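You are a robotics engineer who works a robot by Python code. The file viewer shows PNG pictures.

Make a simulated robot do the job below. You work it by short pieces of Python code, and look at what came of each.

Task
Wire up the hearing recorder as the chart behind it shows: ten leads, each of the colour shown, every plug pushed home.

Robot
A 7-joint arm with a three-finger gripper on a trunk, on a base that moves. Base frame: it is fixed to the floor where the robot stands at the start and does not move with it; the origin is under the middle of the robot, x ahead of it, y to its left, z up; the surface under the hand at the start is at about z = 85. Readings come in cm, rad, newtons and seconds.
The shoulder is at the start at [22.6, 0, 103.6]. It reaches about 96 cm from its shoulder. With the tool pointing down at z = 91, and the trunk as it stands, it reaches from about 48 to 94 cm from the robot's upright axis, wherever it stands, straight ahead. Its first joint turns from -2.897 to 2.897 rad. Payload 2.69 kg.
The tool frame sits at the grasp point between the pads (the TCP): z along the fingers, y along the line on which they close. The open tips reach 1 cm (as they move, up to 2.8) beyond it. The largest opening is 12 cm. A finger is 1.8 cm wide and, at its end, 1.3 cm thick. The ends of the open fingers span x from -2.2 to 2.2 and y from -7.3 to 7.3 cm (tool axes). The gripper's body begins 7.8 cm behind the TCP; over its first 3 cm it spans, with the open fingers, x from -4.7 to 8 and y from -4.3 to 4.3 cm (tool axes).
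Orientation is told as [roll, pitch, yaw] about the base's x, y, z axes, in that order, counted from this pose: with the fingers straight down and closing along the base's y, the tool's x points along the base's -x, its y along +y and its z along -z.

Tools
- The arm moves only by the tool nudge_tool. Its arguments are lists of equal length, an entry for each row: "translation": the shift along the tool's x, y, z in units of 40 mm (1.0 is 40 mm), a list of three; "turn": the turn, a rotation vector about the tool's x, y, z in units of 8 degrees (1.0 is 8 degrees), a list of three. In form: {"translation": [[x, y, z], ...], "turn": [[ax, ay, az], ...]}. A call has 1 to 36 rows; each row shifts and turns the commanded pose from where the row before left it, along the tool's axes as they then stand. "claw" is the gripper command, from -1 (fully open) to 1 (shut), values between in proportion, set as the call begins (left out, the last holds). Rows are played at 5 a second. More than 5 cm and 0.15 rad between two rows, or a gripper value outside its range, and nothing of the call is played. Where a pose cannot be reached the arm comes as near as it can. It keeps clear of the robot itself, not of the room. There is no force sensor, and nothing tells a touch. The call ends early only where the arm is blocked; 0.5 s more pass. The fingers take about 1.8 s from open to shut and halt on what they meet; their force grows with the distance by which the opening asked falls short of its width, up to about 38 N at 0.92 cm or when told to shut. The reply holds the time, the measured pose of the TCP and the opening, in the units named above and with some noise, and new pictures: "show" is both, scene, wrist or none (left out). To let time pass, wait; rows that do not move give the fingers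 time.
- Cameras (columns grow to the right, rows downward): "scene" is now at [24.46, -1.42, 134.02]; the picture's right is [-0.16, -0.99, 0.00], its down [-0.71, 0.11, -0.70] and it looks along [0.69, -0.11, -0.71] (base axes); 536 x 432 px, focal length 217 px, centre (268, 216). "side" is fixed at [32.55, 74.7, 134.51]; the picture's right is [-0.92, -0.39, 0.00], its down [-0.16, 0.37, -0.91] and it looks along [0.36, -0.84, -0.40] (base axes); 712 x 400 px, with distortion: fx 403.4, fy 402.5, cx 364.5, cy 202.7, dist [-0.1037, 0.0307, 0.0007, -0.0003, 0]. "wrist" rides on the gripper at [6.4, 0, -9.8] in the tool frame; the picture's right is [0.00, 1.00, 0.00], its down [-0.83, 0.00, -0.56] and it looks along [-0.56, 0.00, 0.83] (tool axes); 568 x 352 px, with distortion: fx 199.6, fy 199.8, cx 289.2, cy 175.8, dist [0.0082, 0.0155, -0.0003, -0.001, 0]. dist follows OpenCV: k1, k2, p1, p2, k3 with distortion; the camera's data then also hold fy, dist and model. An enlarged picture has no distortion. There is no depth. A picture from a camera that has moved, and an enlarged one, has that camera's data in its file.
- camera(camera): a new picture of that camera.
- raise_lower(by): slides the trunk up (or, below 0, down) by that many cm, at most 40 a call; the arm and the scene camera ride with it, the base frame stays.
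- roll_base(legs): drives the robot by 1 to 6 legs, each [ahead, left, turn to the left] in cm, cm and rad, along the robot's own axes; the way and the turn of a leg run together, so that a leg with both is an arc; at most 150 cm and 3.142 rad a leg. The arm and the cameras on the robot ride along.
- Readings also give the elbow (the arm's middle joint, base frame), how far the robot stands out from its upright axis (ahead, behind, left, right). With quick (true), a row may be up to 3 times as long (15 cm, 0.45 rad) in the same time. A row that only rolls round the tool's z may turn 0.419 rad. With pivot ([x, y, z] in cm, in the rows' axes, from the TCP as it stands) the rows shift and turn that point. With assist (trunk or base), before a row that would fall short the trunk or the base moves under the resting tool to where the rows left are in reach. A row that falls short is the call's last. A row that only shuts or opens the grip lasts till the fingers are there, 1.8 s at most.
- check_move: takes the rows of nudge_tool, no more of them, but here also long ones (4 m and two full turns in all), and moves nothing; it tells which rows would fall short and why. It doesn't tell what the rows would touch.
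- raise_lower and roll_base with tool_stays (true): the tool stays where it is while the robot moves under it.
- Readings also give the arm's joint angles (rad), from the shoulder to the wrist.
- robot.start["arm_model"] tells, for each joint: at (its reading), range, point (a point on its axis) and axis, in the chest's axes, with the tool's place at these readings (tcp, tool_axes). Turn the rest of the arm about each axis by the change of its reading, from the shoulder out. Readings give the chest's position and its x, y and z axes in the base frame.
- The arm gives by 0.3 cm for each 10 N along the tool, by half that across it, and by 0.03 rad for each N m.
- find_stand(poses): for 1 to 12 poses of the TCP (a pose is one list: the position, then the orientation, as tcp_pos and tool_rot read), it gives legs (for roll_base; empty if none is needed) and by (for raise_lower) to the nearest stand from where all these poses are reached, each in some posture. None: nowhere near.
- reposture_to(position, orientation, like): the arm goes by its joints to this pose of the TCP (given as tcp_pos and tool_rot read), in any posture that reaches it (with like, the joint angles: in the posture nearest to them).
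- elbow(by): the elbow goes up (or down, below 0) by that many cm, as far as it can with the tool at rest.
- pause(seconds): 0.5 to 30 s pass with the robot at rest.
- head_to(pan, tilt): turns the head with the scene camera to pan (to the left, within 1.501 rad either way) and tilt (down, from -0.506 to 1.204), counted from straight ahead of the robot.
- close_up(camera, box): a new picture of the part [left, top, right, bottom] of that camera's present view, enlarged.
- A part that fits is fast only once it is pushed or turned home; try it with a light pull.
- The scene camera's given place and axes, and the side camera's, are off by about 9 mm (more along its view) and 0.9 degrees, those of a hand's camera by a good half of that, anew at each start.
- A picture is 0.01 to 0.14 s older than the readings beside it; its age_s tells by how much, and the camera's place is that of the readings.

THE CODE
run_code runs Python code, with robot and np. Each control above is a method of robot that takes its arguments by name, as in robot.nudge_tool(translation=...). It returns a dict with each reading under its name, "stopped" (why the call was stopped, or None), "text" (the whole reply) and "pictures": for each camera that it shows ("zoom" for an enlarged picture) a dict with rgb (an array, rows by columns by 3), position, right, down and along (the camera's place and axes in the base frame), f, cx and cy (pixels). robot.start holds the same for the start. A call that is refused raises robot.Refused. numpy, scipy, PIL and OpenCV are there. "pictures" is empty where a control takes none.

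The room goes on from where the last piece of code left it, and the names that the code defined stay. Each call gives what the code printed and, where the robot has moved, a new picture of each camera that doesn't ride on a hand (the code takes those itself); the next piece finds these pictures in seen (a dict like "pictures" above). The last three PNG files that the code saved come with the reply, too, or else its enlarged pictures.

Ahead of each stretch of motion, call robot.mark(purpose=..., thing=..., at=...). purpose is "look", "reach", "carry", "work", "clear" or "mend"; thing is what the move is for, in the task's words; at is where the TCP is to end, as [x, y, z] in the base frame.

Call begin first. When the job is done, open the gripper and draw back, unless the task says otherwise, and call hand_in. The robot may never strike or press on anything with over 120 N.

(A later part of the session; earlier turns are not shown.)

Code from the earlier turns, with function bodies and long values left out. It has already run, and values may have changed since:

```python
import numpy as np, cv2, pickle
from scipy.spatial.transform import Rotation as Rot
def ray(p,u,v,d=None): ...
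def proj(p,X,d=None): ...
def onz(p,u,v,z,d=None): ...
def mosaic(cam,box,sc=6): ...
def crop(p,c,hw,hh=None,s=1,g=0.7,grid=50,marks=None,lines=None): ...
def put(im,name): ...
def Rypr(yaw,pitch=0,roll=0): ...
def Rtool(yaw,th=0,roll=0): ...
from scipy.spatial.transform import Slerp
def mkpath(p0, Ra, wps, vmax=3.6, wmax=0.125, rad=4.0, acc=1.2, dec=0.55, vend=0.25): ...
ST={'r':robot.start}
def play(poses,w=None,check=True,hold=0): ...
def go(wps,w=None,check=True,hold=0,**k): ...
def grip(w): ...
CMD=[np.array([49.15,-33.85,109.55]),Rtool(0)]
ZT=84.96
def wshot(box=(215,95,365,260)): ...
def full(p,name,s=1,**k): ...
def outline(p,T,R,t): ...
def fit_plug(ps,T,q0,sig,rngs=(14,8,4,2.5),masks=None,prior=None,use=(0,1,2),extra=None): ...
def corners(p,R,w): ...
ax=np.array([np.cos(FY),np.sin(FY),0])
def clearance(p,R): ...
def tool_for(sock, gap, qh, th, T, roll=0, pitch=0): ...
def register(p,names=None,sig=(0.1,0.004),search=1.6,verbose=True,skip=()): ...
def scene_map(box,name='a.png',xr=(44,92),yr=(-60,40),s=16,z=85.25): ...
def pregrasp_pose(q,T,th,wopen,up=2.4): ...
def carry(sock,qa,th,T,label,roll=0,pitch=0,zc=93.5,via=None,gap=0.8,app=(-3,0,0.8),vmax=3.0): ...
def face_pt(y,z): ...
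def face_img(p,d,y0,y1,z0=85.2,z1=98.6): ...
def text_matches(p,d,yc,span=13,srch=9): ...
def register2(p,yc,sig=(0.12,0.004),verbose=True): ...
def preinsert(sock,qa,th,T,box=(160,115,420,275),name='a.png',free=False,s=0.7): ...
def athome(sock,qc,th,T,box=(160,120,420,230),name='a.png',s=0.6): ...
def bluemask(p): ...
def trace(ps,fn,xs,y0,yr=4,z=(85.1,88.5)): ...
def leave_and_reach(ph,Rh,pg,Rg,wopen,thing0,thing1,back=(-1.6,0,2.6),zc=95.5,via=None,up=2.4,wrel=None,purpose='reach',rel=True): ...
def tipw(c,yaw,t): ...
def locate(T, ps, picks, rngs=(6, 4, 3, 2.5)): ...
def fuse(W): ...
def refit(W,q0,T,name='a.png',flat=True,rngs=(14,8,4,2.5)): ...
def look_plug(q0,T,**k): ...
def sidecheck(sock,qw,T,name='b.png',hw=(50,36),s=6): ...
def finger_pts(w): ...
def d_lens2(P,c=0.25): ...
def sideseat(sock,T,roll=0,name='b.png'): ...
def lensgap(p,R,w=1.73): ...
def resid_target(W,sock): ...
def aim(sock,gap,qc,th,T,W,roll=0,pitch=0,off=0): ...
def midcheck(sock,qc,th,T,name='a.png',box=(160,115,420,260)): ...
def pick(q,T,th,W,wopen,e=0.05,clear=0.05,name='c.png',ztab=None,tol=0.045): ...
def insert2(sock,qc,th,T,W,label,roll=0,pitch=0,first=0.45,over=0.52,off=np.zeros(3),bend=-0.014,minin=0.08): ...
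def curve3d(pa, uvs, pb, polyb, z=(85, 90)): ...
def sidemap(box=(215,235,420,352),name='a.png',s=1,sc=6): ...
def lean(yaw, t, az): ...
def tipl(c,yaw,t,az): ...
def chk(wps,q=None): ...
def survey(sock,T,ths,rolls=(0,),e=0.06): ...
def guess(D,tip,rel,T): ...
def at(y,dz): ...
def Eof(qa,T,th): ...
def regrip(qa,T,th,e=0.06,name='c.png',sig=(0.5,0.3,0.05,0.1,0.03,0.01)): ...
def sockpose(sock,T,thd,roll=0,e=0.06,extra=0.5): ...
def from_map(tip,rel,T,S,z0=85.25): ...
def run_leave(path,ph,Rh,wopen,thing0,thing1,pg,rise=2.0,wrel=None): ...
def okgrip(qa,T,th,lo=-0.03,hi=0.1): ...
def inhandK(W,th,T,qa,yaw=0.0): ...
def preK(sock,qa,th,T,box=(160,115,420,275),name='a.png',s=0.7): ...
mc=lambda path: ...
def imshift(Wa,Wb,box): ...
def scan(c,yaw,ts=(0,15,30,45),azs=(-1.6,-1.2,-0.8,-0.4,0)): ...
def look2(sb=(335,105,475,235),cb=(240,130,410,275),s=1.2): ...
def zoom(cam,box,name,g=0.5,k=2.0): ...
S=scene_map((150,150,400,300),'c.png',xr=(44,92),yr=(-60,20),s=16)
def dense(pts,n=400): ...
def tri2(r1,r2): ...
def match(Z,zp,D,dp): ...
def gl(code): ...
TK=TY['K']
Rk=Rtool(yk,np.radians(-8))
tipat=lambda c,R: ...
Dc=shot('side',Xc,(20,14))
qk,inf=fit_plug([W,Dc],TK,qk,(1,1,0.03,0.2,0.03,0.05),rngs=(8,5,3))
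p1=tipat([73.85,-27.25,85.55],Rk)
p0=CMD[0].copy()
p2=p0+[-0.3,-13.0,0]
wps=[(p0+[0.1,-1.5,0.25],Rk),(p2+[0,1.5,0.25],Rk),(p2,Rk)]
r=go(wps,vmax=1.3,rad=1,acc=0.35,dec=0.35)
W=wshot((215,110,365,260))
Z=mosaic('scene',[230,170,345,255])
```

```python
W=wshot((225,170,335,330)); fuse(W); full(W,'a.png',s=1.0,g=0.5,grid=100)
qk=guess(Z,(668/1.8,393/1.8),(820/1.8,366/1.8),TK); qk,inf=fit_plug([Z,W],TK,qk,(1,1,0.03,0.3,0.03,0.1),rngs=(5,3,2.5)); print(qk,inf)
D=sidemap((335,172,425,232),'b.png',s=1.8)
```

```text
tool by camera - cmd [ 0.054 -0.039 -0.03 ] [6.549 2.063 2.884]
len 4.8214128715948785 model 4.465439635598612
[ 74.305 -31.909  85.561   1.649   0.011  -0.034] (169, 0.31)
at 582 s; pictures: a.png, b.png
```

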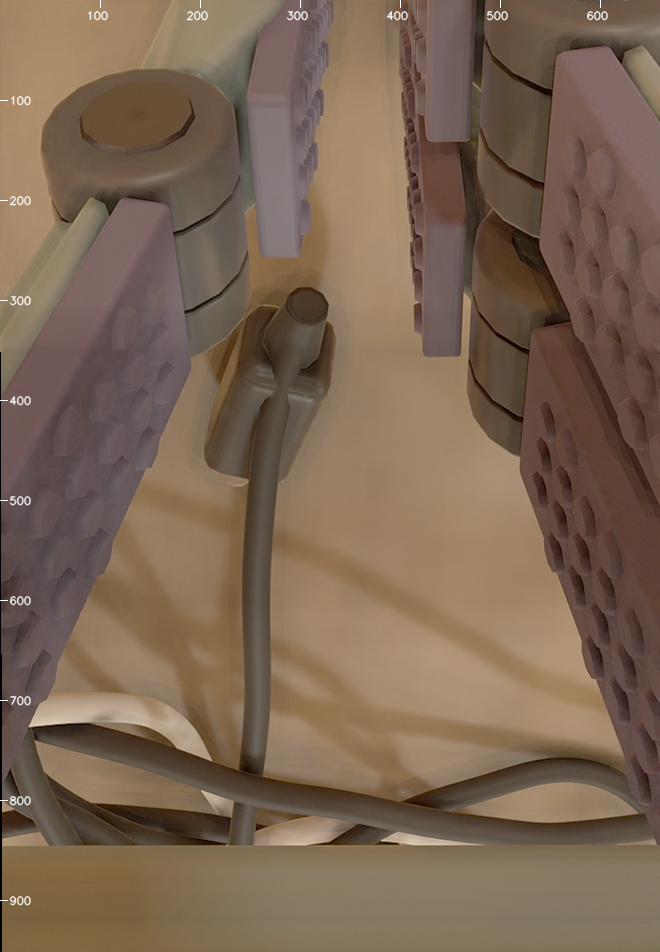

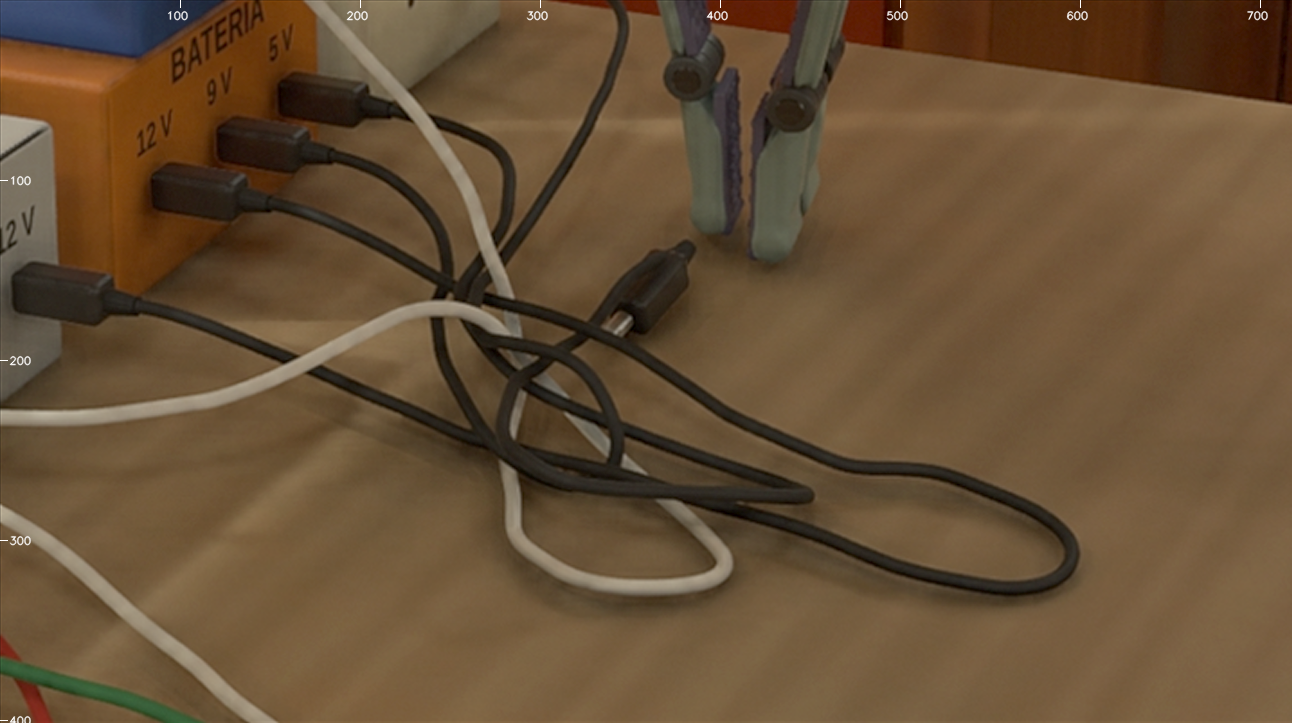

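```python
match(Z,np.array([(760,358),(730,359),(700,360),(670,364),(640,370),(610,377),(580,383),(555,387)])/1.8,W,np.array([(275,400),(264,450),(259,500),(257,560),(256,620),(257,680),(255,740),(248,800)]))
match(Z,np.array([(540,350),(533,400),(522,460)])/1.8,D,np.array([(490,299),(560,318),(630,348),(700,395),(760,430)])/1.8)
```

```text
[422. 199.] [([73.99, -33.58, 86.75], np.float64(0.0), [271.0, 417.0])]
[406. 199.] [([74.03, -32.67, 86.82], np.float64(0.0), [261.0, 471.0])]
[389. 200.] [([73.98, -31.74, 86.97], np.float64(0.0), [258.0, 529.0])]
[372. 202.] [([73.92, -30.81, 87.01], np.float64(0.0), [257.0, 580.0])]
[356. 206.] [([73.85, -29.9, 86.98], np.float64(0.0), [256.0, 622.0])]
[339. 209.] [([73.77, -28.98, 86.92], np.float64(0.0), [257.0, 661.0])]
[322. 213.] [([73.69, -28.07, 86.89], np.float64(0.0), [257.0, 701.0])]
[308. 215.] [([73.64, -27.31, 86.89], np.float64(0.0), [255.0, 733.0])]
[300. 194.] [([74.64, -27.04, 87.51], np.float64(0.0), [304.0, 174.0])]
[296. 222.] [([72.65, -26.45, 87.43], np.float64(0.0), [337.0, 187.0])]
[290. 256.] [([70.67, -25.75, 87.06], np.float64(0.01), [369.0, 205.0])]
at 582 s; pictures: none, as the robot has not moved
```

```python
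Rk2=Rtool(np.radians(94),0); pg=tipat([73.88,-31.25,86.33],Rk2)
mid=Slerp([0,1],Rot.from_matrix([CMD[1],Rk2]))
wps=[(CMD[0]+[0.1,0.8,2.3],mid(0.2).as_matrix()),(pg+[0,-1.0,1.6],mid(0.95).as_matrix()),(pg,Rk2)]
robot.mark(purpose='mend',thing='black lead cord by its second plug',at=pg.tolist())
r=go(wps,w=1.7,vmax=1.6,rad=1.2,acc=0.5,dec=0.35,vend=0.15)
W=wshot((235,95,345,225)); fuse(W); full(W,'a.png',s=0.9,g=0.5,grid=100)
D=sidemap((345,175,405,220),'b.png',s=1.8)
```

```text
t 584.2 tcp [ 73.99 -31.39  89.1 ] err [ 0.11  -0.14   0.075] rot err [-0.001  0.003 -0.001] w 1.72 q [-0.51  1.9   1.66  1.62 -1.9  -1.47 -2.72] 
tool by camera - cmd [ 0.207 -0.127  0.056] [3.085 3.306 3.738]
at 584 s; pictures: scene, side, a.png, b.png
```

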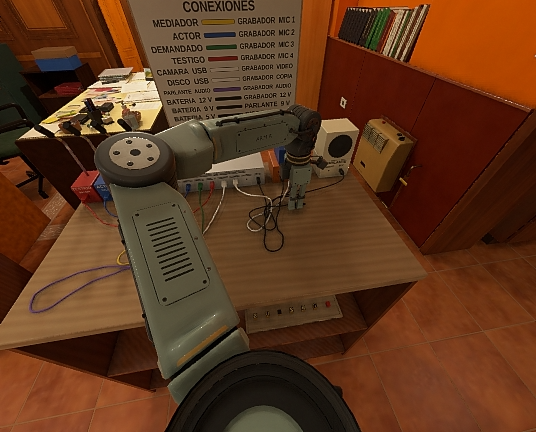

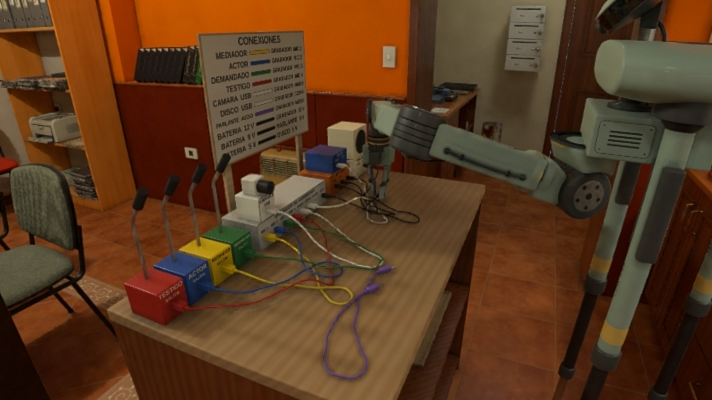

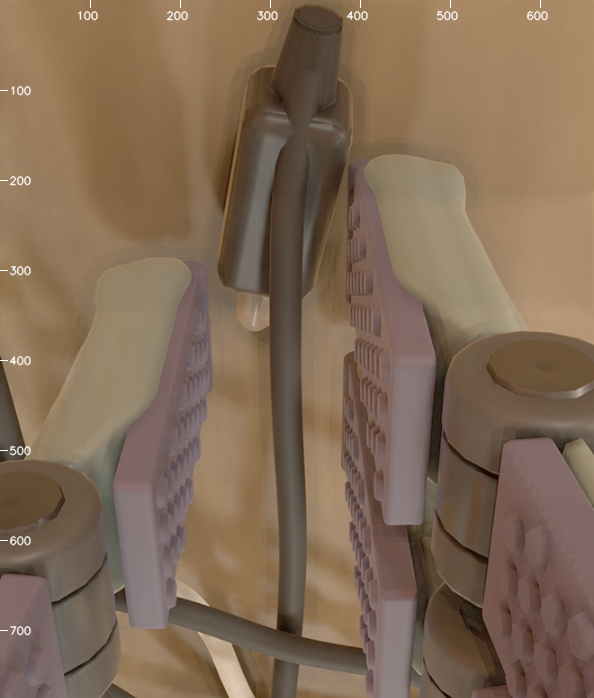

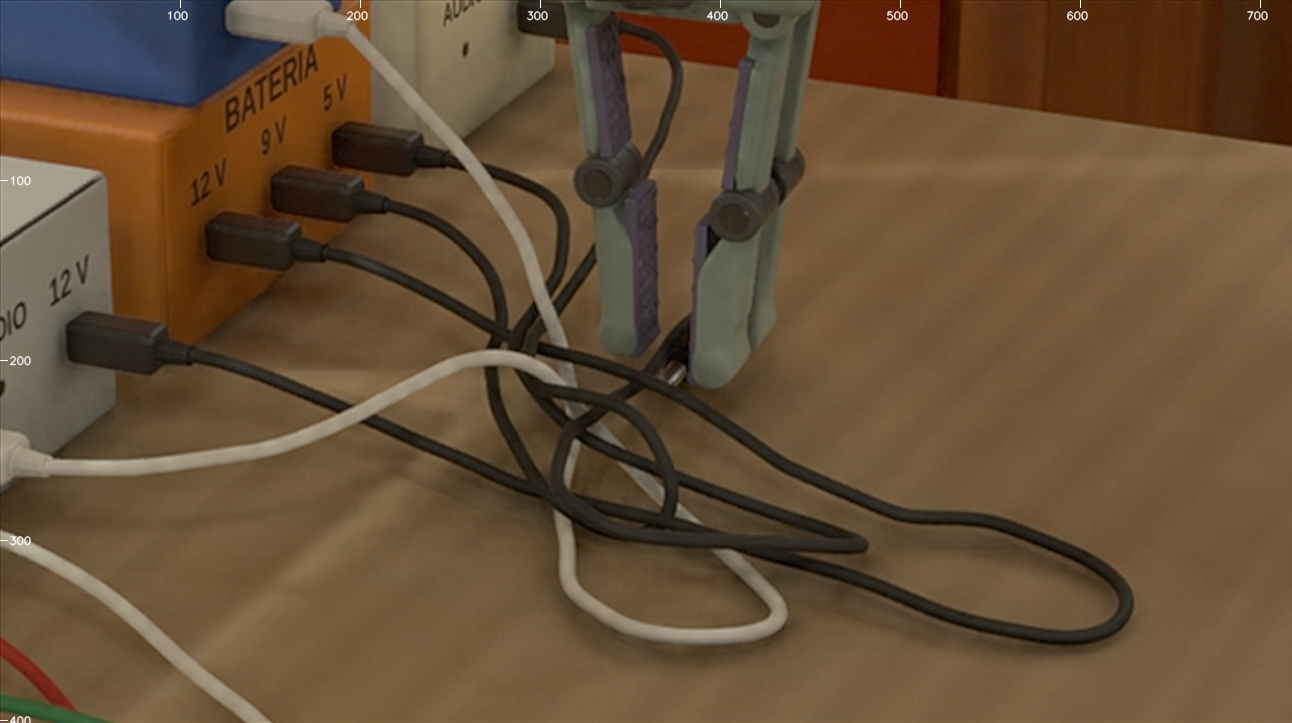

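```python
match(Z,np.array([(760,358),(730,359),(700,360),(670,364),(640,370),(610,377)])/1.8,W,np.array([(296,140),(290,200),(286,270),(286,350),(287,430),(291,510),(291,580),(288,660)])/0.9)
pa=np.array(ST['r']['tcp_pos']); cs=corners(pa,CMD[1],1.72)
put(crop(D,proj(D,np.array([74,-31.3,86.8]),D['d']),60,45,s=7,g=0.5,grid=0,marks=[proj(D,c_,D['d']) for c_ in cs]+[proj(D,np.array(c_),D['d']) for c_ in [(73.98,-31.74,86.97),(73.92,-30.81,87.01),(73.85,-29.9,86.98),(73.77,-28.98,86.92)]]),'a.png')
```

```text
[422. 199.] [([73.91, -33.55, 86.84], np.float64(0.0), [325.0, 193.0])]
[406. 199.] [([73.93, -32.63, 86.92], np.float64(0.0), [319.0, 278.0])]
[389. 200.] [([73.88, -31.7, 87.07], np.float64(0.0), [318.0, 362.0])]
[372. 202.] [([73.82, -30.78, 87.11], np.float64(0.0), [318.0, 436.0])]
[356. 206.] [([73.74, -29.86, 87.09], np.float64(0.01), [320.0, 502.0])]
[339. 209.] [([73.65, -28.95, 87.03], np.float64(0.01), [323.0, 559.0])]
at 584 s; pictures: a.png
```

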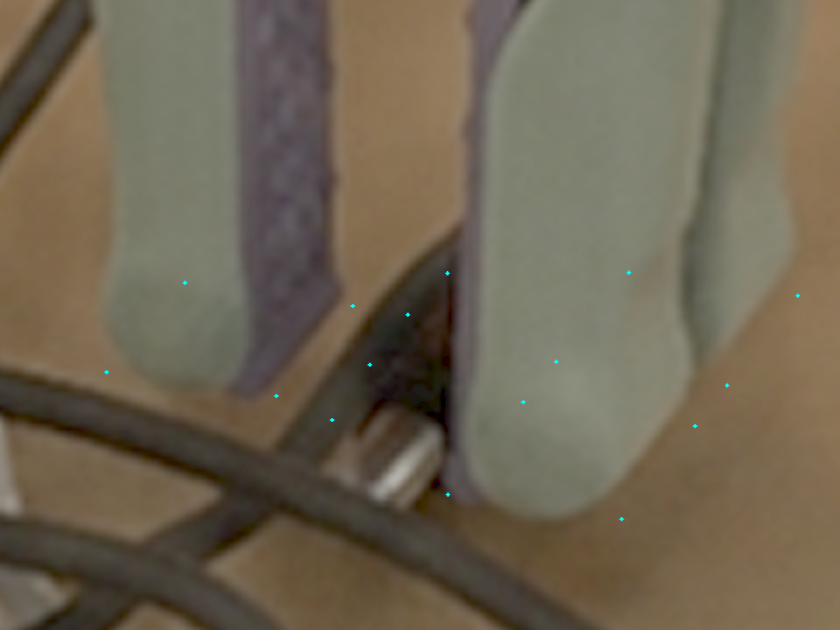

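```python
r=grip(0.0); print(r['width'])
p0=CMD[0].copy(); pA=p0+[0.6,-7.2,4.6]
robot.mark(purpose='carry',thing='black lead second plug, lay it nose-away from its cord',at=(pA+[-0.8,4.6,-5.2]).tolist())
wps=[(p0+[0.1,-2.0,2.6],Rk2),(p0+[0.4,-5.0,4.6],Rk2),(pA,Rk2)]
r=go(wps,vmax=1.2,rad=2,acc=0.35,dec=0.3); print(r['width'])
Z=mosaic('scene',[230,170,345,255]); Z['d']=S['d'].copy(); full(Z,'a.png',s=1.8,grid=100,g=0.6)
D=sidemap((345,165,415,220),'b.png',s=1.8)
```

```text
t 585.3 tcp [ 74.05 -31.39  89.07] err [ 0.17  -0.14   0.045] rot err [-0.001  0.003 -0.001] w 0.21 q [-0.51  1.9   1.66  1.62 -1.9  -1.47 -2.72] 
0.21
t 587.6 tcp [ 74.44 -38.56  93.71] err [-0.04  -0.11   0.085] rot err [-0.001  0.003 -0.001] w 0.21 q [-0.32  1.95  1.64  1.44 -1.96 -1.55 -2.75] 
0.21
at 591 s; pictures: scene, side, a.png, b.png
```

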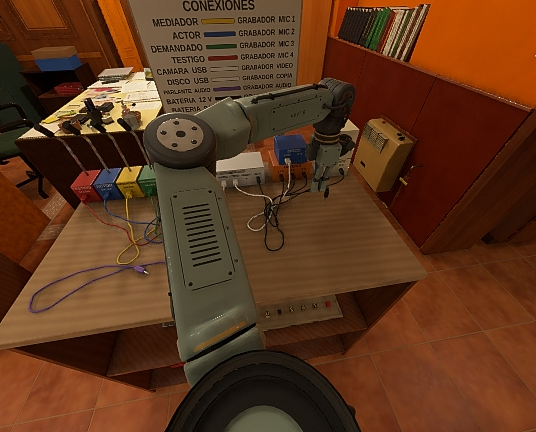

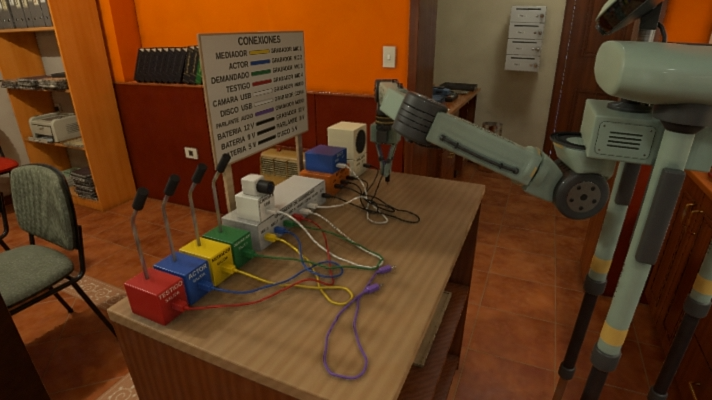

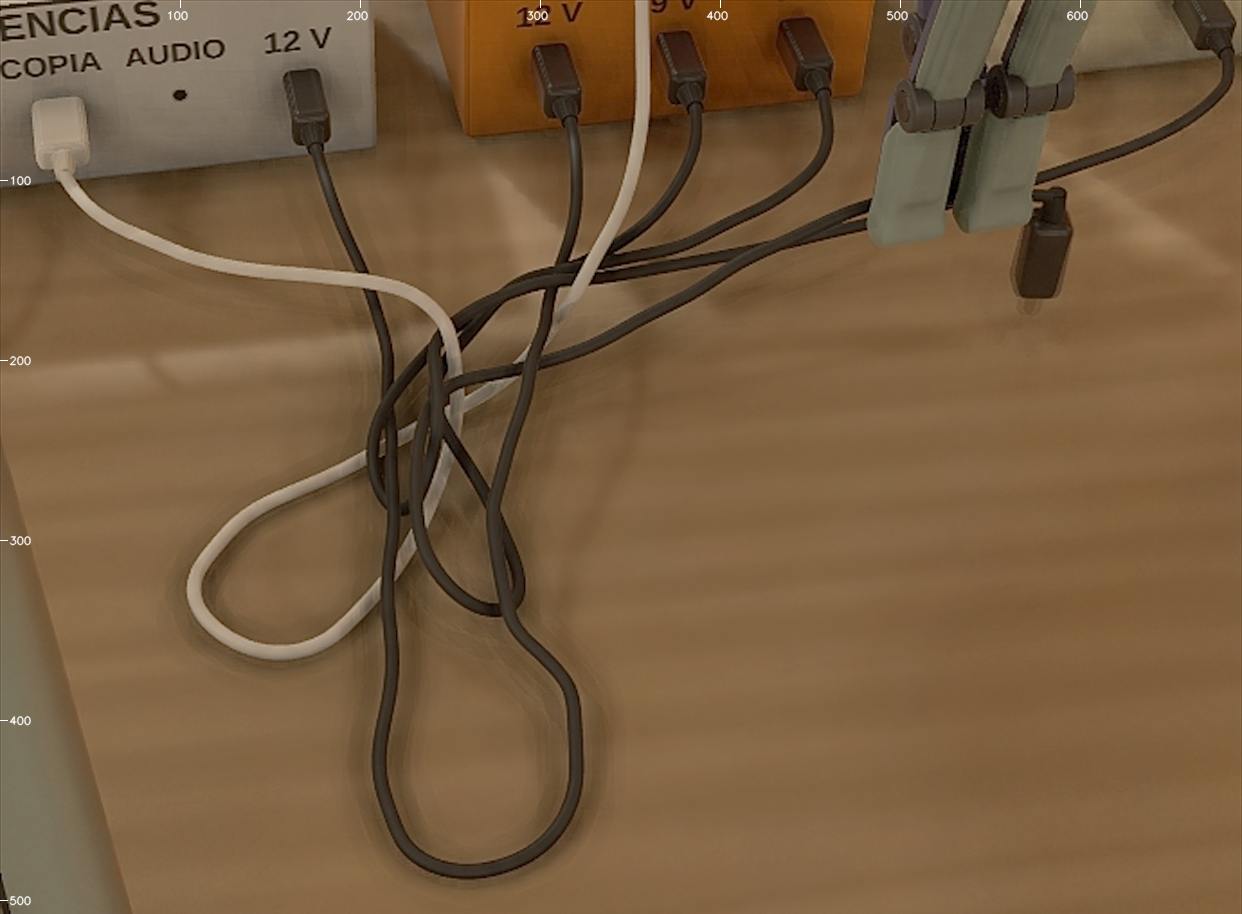

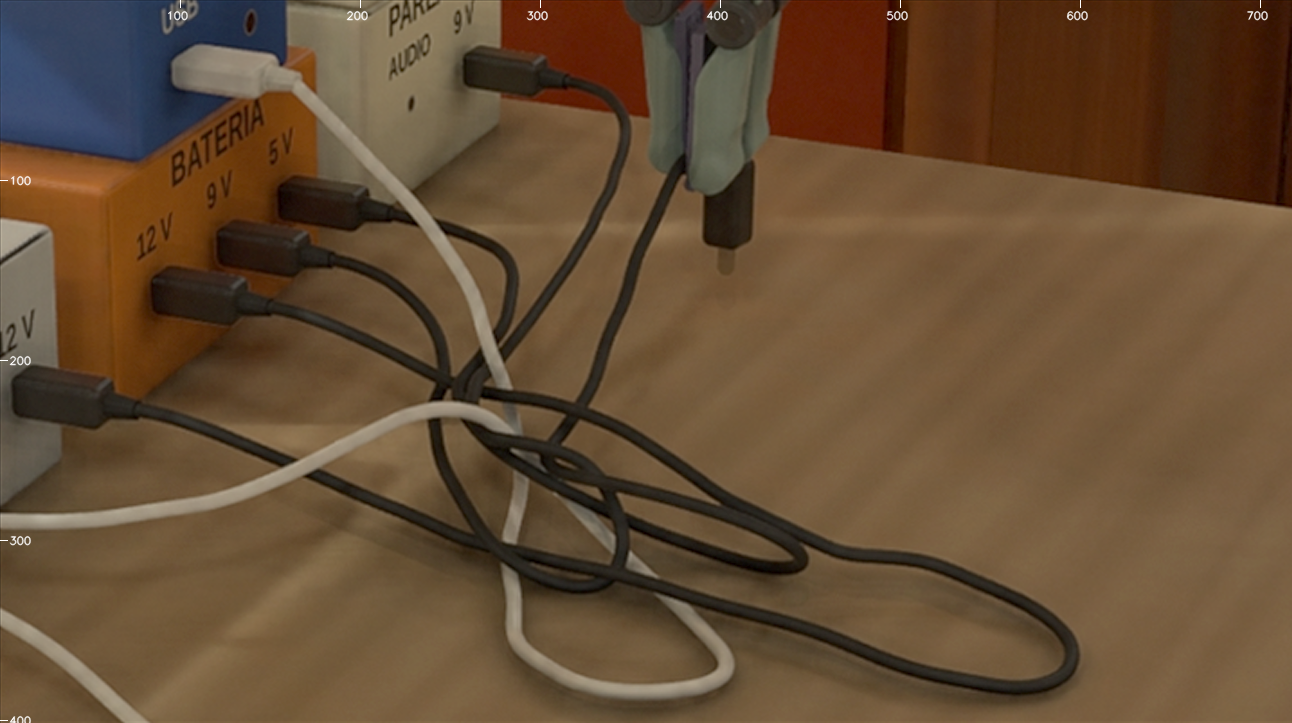

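```python
tp=tri2(ray(Z,1029/1.8,315/1.8,Z['d']),ray(D,726/1.8,273/1.8,D['d'])); print(tp, onz(Z,1052/1.8,192/1.8,tp[0][2]+4.45,Z['d']))
dz=tp[0][2]-ZT; p0=CMD[0].copy(); hd=np.radians(-98); u2=np.array([np.cos(hd),np.sin(hd),0])
wps=[(p0-[0,0,dz+0.1],Rk2)]
for an,ex in [(30,0.25),(55,0.3),(75,0.1)]:
    f_=np.radians(an); wps.append((p0-[0,0,dz+ex]-4.5*np.sin(f_)*u2-[0,0,4.3*(1-np.cos(f_))],Rk2))
pe=p0-5.0*u2; pe[2]=88.35; wps.append((pe,Rk2))
for w_ in wps: print(w_[0])
r=go(wps,vmax=0.9,rad=1.0,acc=0.4,dec=0.3); print(r['width'])
Z=mosaic('scene',[230,170,345,255]); Z['d']=S['d'].copy(); full(Z,'a.png',s=1.8,grid=100,g=0.6)
W=wshot((235,20,345,200)); fuse(W); full(W,'b.png',s=0.7,g=0.5,grid=100)
```

```text
(array([ 75.064, -42.335,  86.224]), np.float64(0.1095992704056772)) [ 75.341 -42.316  90.674]
[ 74.48  -38.45   92.261]
[ 74.793 -36.222  91.535]
[ 74.993 -34.8    90.228]
[ 75.085 -34.146  89.074]
[ 75.176 -33.499  88.35 ]
t 593.3 tcp [ 75.18 -33.5   88.4 ] err [ 0.004 -0.001  0.05 ] rot err [-0.001  0.003 -0.001] w 0.21 q [-0.44  1.88  1.69  1.54 -1.89 -1.47 -2.71] 
0.21
tool by camera - cmd [ 0.167 -0.012  0.076] [0.605 4.346 2.859]
at 593 s; pictures: scene, side, a.png, b.png
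```

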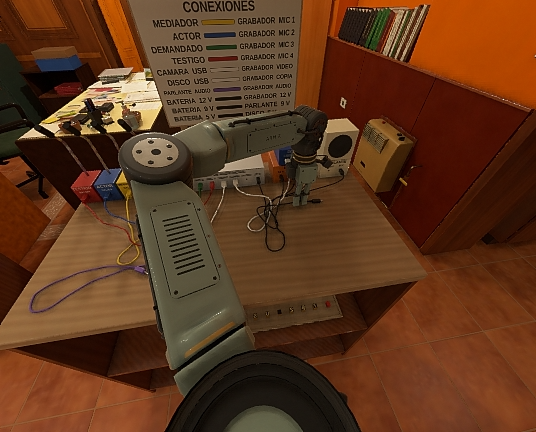

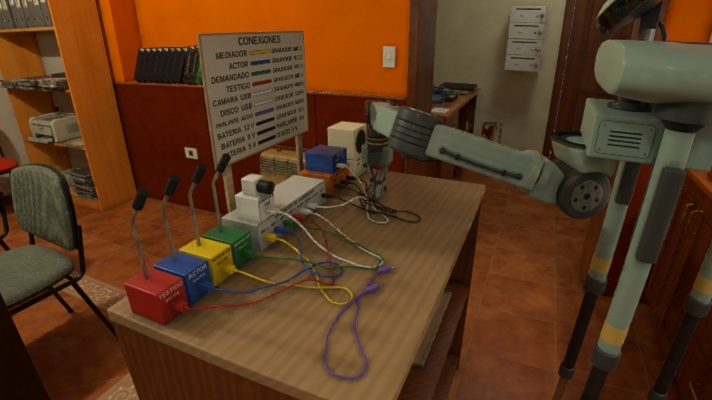

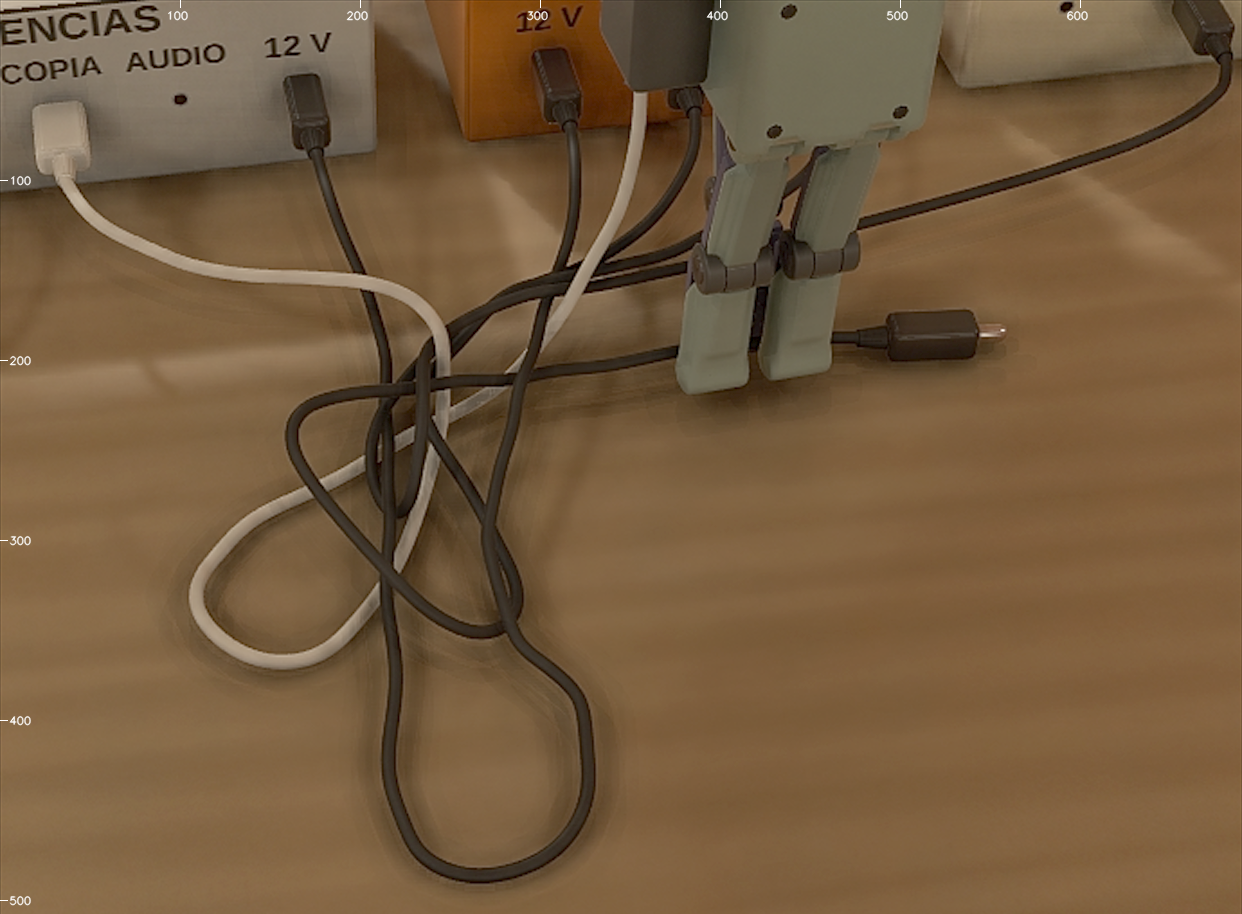

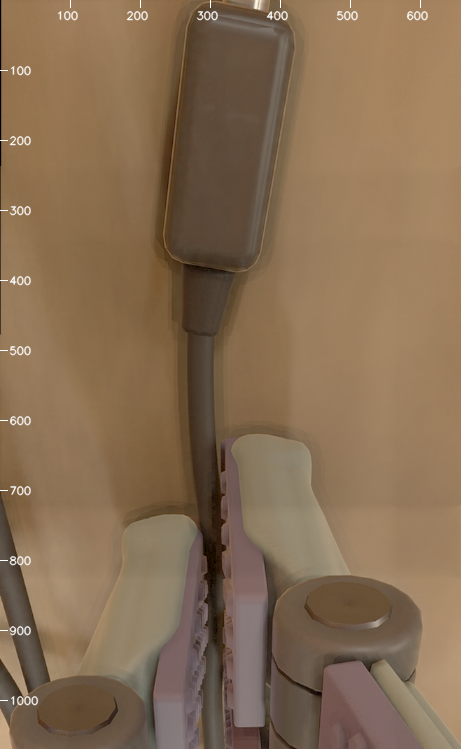

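```python
T=TK; th=np.radians(6); wopen=T['W']+1.0
survey('D5',T,[6],e=0.04)
q0=guess(Z,(1006/1.8,330/1.8),(858/1.8,337/1.8),T); q0,inf=fit_plug([Z,W],T,q0,(1,1,0.03,0.3,0.01,0.01),rngs=(5,3,2.5)); print(q0,inf)
pg,Rg=pregrasp_pose(q0,T,th,wopen); y_=q0[3]; p0=CMD[0].copy(); Rc=CMD[1].copy(); ys=np.radians(94)
Y=lambda s_:Rtool(ys+(y_-ys)*s_,th*s_)
wps=[(p0+[0,-0.2,2.6],Y(0.02)),(p0+(pg-p0)*[0.4,0.4,0]+[-0.6,0,3.6],Y(0.4)),(p0+(pg-p0)*[0.8,0.8,0]+[-0.3,0,3.2],Y(0.8)),(pg+[0,0,2.4],Rg)]
chk(wps)
path=mkpath(p0,Rc,wps,vmax=1.8,wmax=0.145,rad=1.5,acc=0.5,dec=0.4); print(len(path))
r=run_leave(path,p0+ax*0.04,Rc,wopen,'black lead cord','black lead second plug (to DISCO 5V)',pg,rise=1.5,wrel=1.6)
W,q=look_plug(q0,T)
```

```text
D5 6 0 [ 2.51  0.   -2.41] [ 85.7 -36.4  96.7] {}
len 4.591867711860013 model 4.465439635598612
[ 75.425 -40.887  85.545  -1.673  -0.003  -0.001] (399, 0.16)
[ 75.2 -33.7  90.9] [-0.43  1.84  1.57  1.53 -1.84 -1.58 -2.67] 0.0 0.32
[ 74.8 -35.4  91.9] [-0.4   1.8   1.51  1.54 -1.76 -1.64 -1.47] 0.0 0.36
[ 75.3 -37.4  91.6] [-0.39  1.76  1.47  1.53 -1.74 -1.59 -0.14] 0.0 0.41
[ 75.7 -38.4  90.4] [-0.37  1.73  1.49  1.47 -1.78 -1.58  0.56] 0.0 0.43
27
t 595.0 tcp [ 75.17 -33.61  89.97] err [-0.001  0.031  0.055] rot err [ 0.007  0.003 -0.004] w 1.62 q [-0.43  1.9   1.66  1.53 -1.9  -1.5  -2.67] 
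t 600.5 tcp [ 75.72 -38.34  90.4 ] err [0.035 0.025 0.027] rot err [ 0.006  0.006 -0.005] w 2.19 q [-0.36  1.68  1.44  1.46 -1.73 -1.63  0.56] 
tool by camera - cmd [ 0.214 -0.125 -0.134] [ 4.927  4.372 -0.254]
plug [ 75.214 -40.964  85.565  -1.668  -0.001  -0.001] moved [-0.212 -0.077  0.003  0.006 -0.001 -0.001] (243, 0.28) low 84.962
at 600 s; pictures: scene, side, a.png
```

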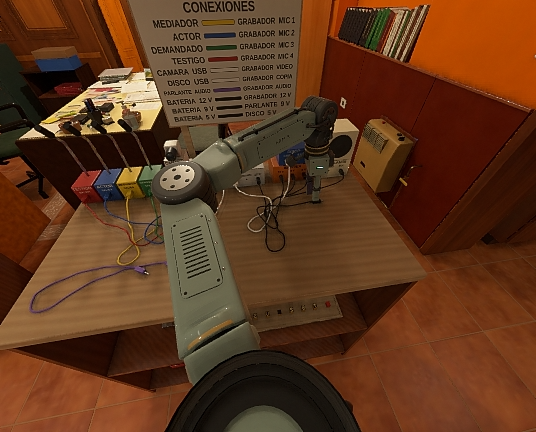

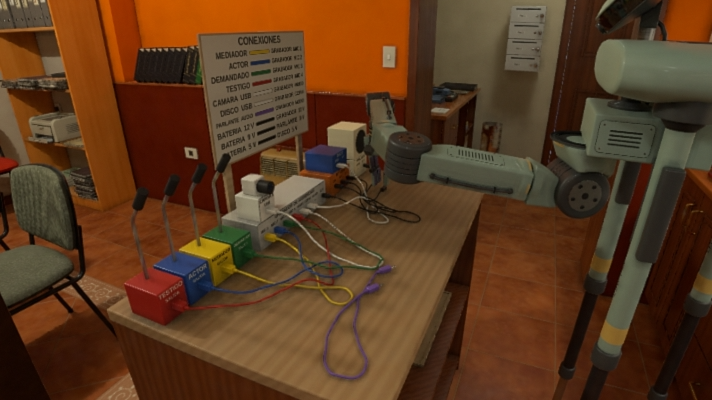

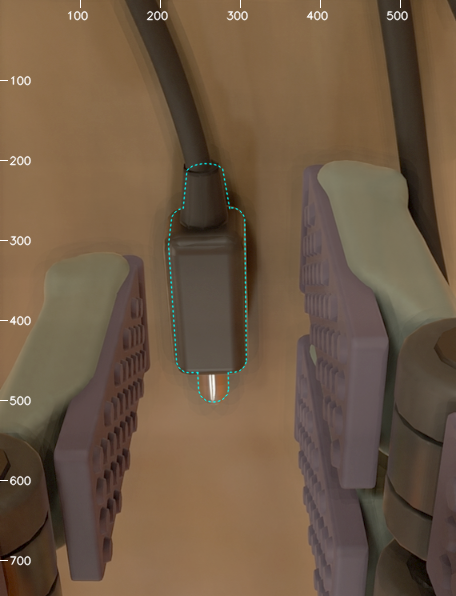

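```python
qa=pick(q,T,th,W,wopen,e=0.03); okgrip(qa,T,th)
```

```text
depth 0.24
t 601.5 tcp [ 75.36 -38.54  88.  ] err [-0.021 -0.094 -0.024] rot err [ 0.006 -0.002 -0.005] w 2.19 q [-0.37  1.66  1.47  1.5  -1.7  -1.58  0.53] 
tool by camera - cmd [ 0.075 -0.14   0.024] [ 4.478 -1.601 -0.362]
open: vs plan [-0.081  0.137 -0.001  0.046  0.    -0.001] (225, 0.41) e -0.051
t 602.0 tcp [ 75.52 -38.49  88.08] err [-0.03  -0.109  0.056] rot err [ 0.006 -0.002 -0.005] w 2.19 q [-0.37  1.66  1.47  1.49 -1.7  -1.58  0.54] 
tool by camera - cmd [ 0.128  0.019 -0.017] [ 5.975 -1.612 -0.157]
open: vs plan [-0.018 -0.064  0.005  0.008  0.    -0.003] (240, 0.3) e 0.012
t 603.0 tcp [ 75.65 -38.41  87.92] err [ 0.1   -0.029 -0.104] rot err [ 0.007 -0.004 -0.005] w 1.31 q [-0.37  1.66  1.47  1.49 -1.7  -1.58  0.54] 
tool by camera - cmd [ 0.14  -0.085 -0.045] [ 5.506 -3.214 -0.449]
in hand [ 2.601  0.036 -2.414  0.035  0.    -0.004] vs plan [ 0.102  0.036  0.015  0.035  0.    -0.004] (221, 0.55) e 0.132
grip ok False
at 603 s; pictures: scene, side, c.png
```

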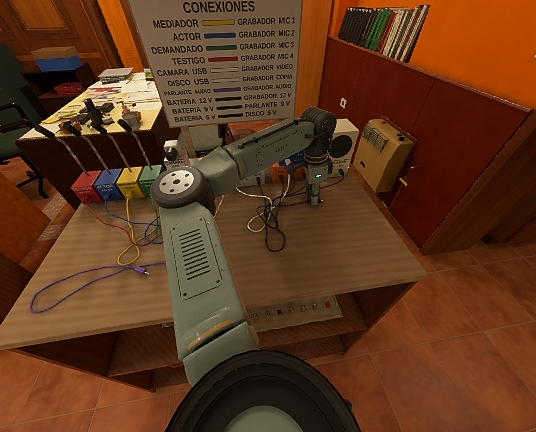

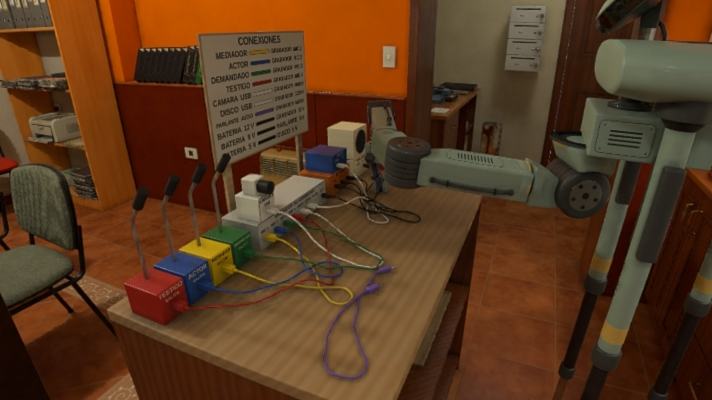

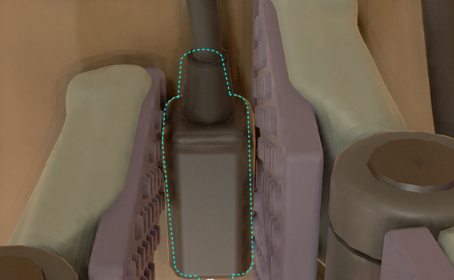

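```python
W=wshot((243,120,337,205))
qa,inf,hv=inhandK(W,th,T,qa); print(qa,inf,Eof(qa,T,th),ST['r']['width'])
c_=proj(hv,qa[:3]-[1.3,0,0],hv.get('d')); put(crop(W,c_,130,200,s=2.6,g=0.45,grid=50,lines=outline(hv,T,Rypr(*qa[3:]),qa[:3])),'a.png'); put(crop(W,c_,130,200,s=2.6,g=0.45,grid=50),'b.png')
```

```text
tool by camera - cmd [ 0.14  -0.085 -0.045] [ 5.506 -3.214 -0.449]
[ 2.598 -0.01  -2.404 -0.003  0.    -0.   ] (271, 0.88) 0.1292847713063563 1.31
at 603 s; pictures: a.png, b.png
```

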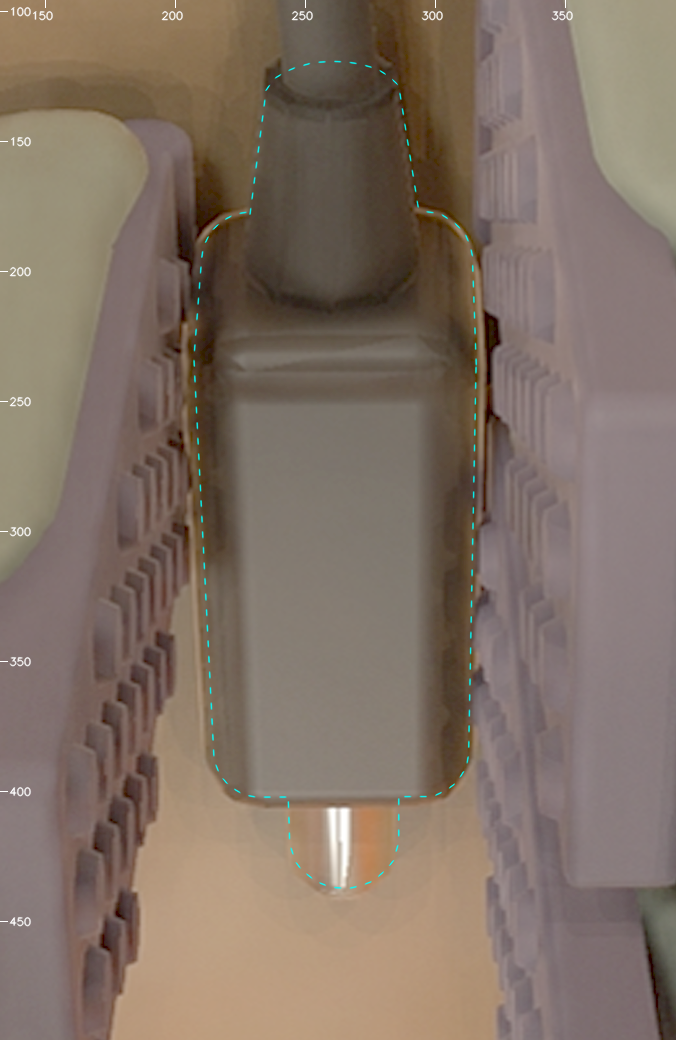

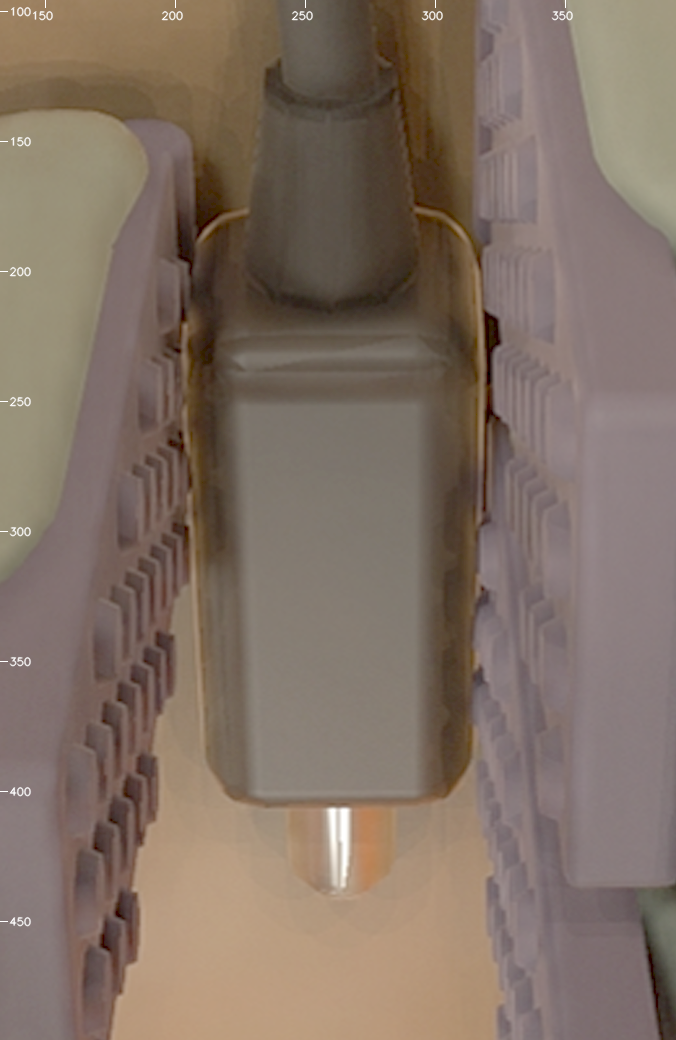

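```python
pi_,Ri=tool_for('D5',0.8,qa,th,T); p0=CMD[0].copy(); y_=q[3]
wps=[(p0+[0.1,0.3,3.6],Rtool(y_*0.92,th)),(np.array([78.0,-37.2,95.5]),Rtool(y_*0.42,th)),(pi_+[-2.6,0,0.2],Rtool(-0.06,th)),(pi_,Ri)]
chk(wps)
robot.mark(purpose='carry',thing='black lead second plug to DISCO 5V',at=tool_for('D5',-T['pl'],qa,th,T)[0].tolist())
r=go(wps,vmax=2.2,wmax=0.125,rad=3,acc=0.5,dec=0.4,vend=0.15)
W,qc,qw=preK('D5',qa,th,T); _=sidecheck('D5',qw,T)
```

```text
[ 75.6 -38.1  91.6] [-0.37  1.75  1.47  1.47 -1.78 -1.59  0.41] 0.0 0.42
[ 78.  -37.2  95.5] [-0.35  1.8   1.44  1.41 -1.74 -1.64 -0.38] 0.0 0.36
[ 81.3 -36.4  96.9] [-0.29  1.84  1.48  1.25 -1.71 -1.68 -0.93] 0.0 0.32
[ 83.9 -36.4  96.7] [-0.23  1.83  1.5   1.12 -1.69 -1.68 -0.91] 0.0 0.33
t 607.2 tcp [ 83.86 -36.55  96.72] err [-0.037 -0.172  0.002] rot err [ 0.004 -0.003 -0.005] w 1.31 q [-0.23  1.85  1.54  1.12 -1.73 -1.66 -0.91] 
tool by camera - cmd [ 0.116 -0.138  0.007] [ 1.709 -6.667 -0.105]
reg ['PAU', 'D5'] [0.18 0.09] labels 23 med 0.66 y -48.3 -36.3 [ 0.19  -0.078  0.003] [-0.263 -1.686  3.202]
in hand [ 2.608 -0.02  -2.394 -0.003  0.     0.   ] shift [ 0.01  -0.01   0.01   0.001 -0.     0.   ] (253, 0.8) e 0.139 width 1.31
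tool-cmd [ 0.059  0.033 -0.043] [ 2.475 -6.925 -3.642]
tip-socket [-0.715  0.014 -0.008] ypr [ 0.    -0.007  0.003]
no sockets []
at 607 s; pictures: scene, side, a.png, c.png, b.png
```

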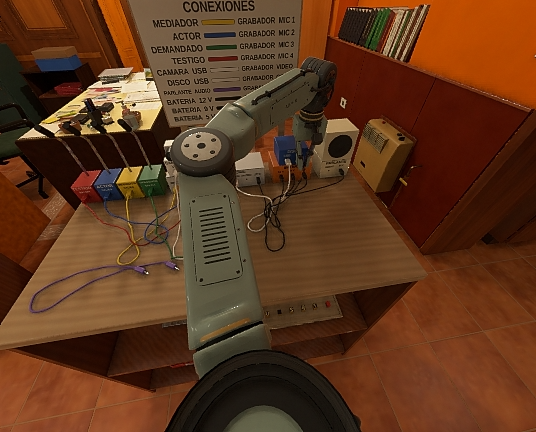

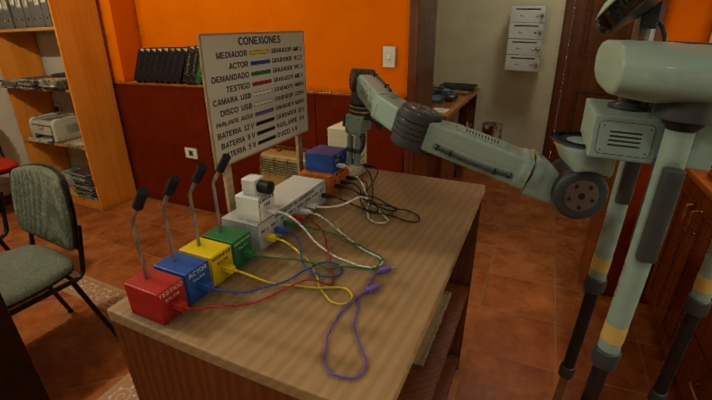

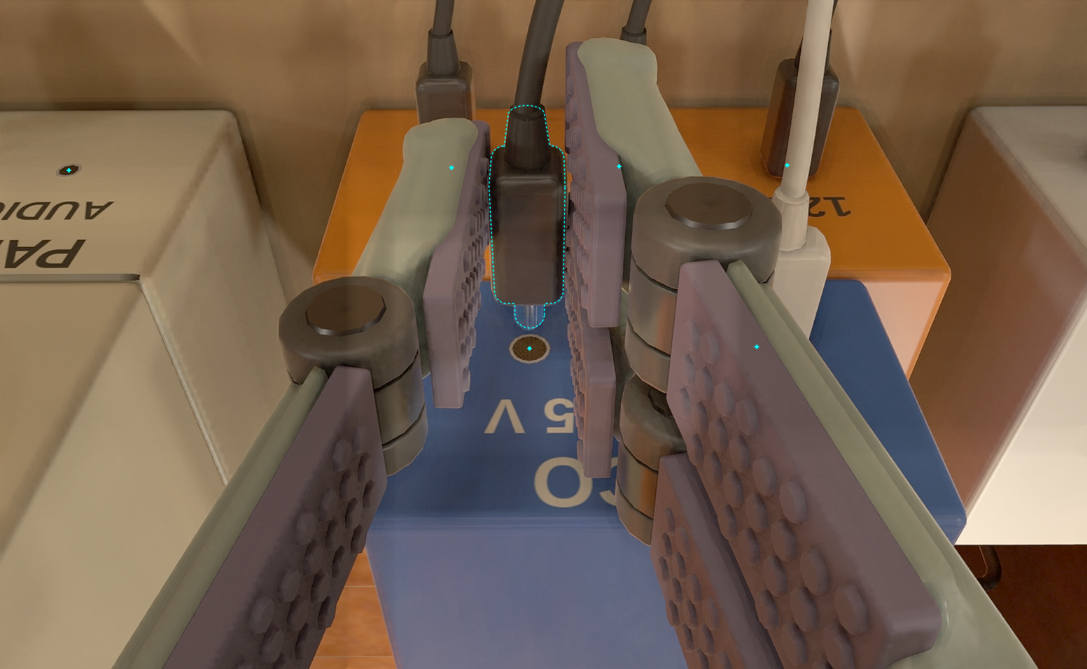

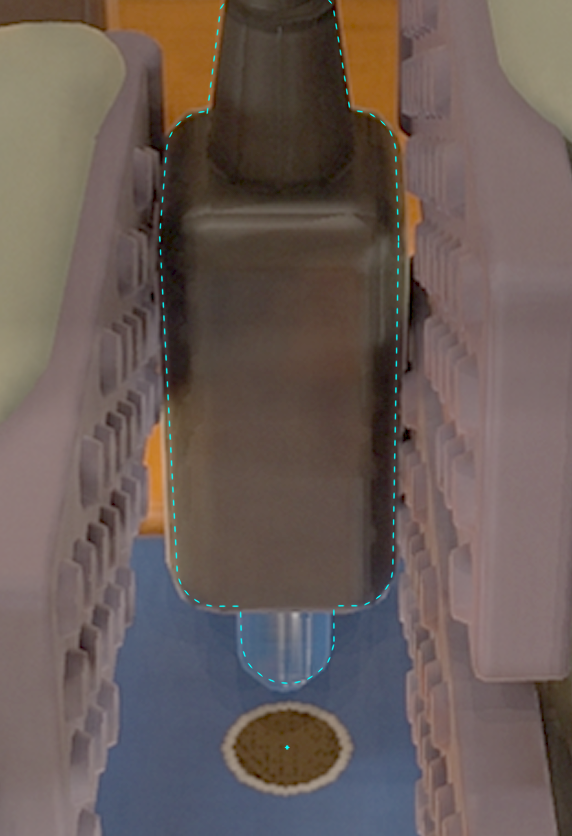

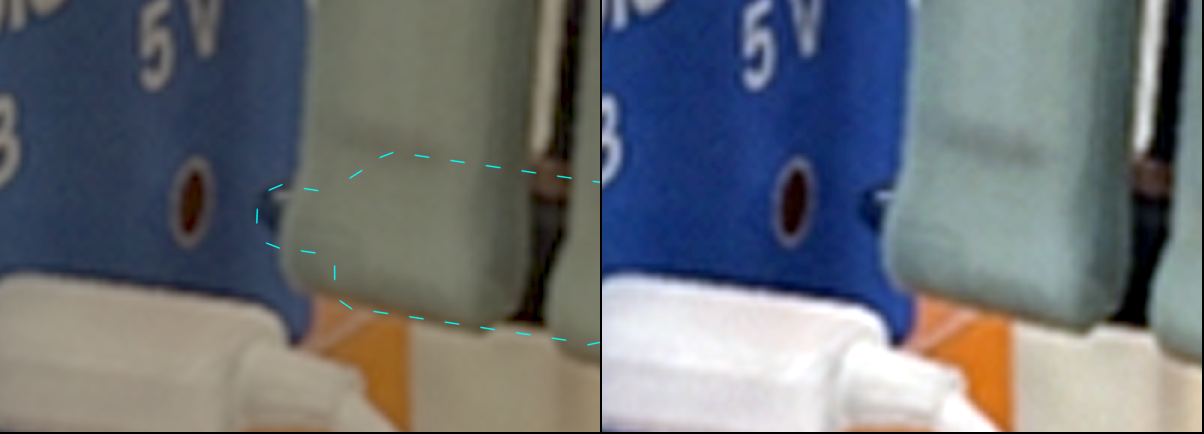

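```python
ph,Rh,A=insert2('D5',qc,th,T,W,'black lead second plug into DISCO 5V',over=0.55,bend=-0.01,off=np.array([0,0.01,-0.03]))
if ph is not None: W2,qd,qw=athome('D5',qc,th,T)
```

```text
t 608.6 tcp [ 84.87 -36.42  96.66] err [-0.197 -0.036 -0.043] rot err [ 0.003  0.003 -0.005] w 1.31 q [-0.2   1.84  1.54  1.05 -1.72 -1.66 -0.87] 
tool by camera - cmd [-0.082 -0.01  -0.043] [ 4.668 -0.096 -0.159]
reg ['PAU'] [0.12] labels 16 med 0.49 y -48.3 -36.3 [ 0.067 -0.034 -0.038] [-0.58  -0.474  2.039]
shift in hand [-0.012 -0.033  0.004 -0.021  0.    -0.   ] (227, 0.41)
tool-cmd [-0.129  0.051 -0.031] [ 5.608 -0.672 -2.031]
tip-socket [ 0.235 -0.01  -0.037] [-0.016  0.001  0.003]
t 609.5 tcp [ 85.67 -36.48  96.87] err [-0.398 -0.098  0.184] rot err [ 0.007  0.015 -0.002] w 1.31 q [-0.17  1.85  1.57  0.99 -1.73 -1.67 -0.84] 
tool by camera - cmd [-0.372 -0.003 -0.037] [ 6.968 13.405  0.991]
reg ['PAU'] [0.16] labels 14 med 0.43 y -48.0 -30.9 [ 0.034 -0.069 -0.103] [-2.301  0.232 -0.187]
shift in hand [ 0.018 -0.053  0.005 -0.036 -0.    -0.002] (224, 0.68)
tool-cmd [-0.47   0.033  0.017] [ 7.042 11.104  1.281]
face-socket [-0.003 -0.017 -0.022] [-0.028  0.008  0.002] {}
D5 gap 0.023 [-0.023  0.008  0.009 -0.006 -0.    -0.012] (232, 0.55)
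at 610 s; pictures: scene, side, b.png, a.png
```

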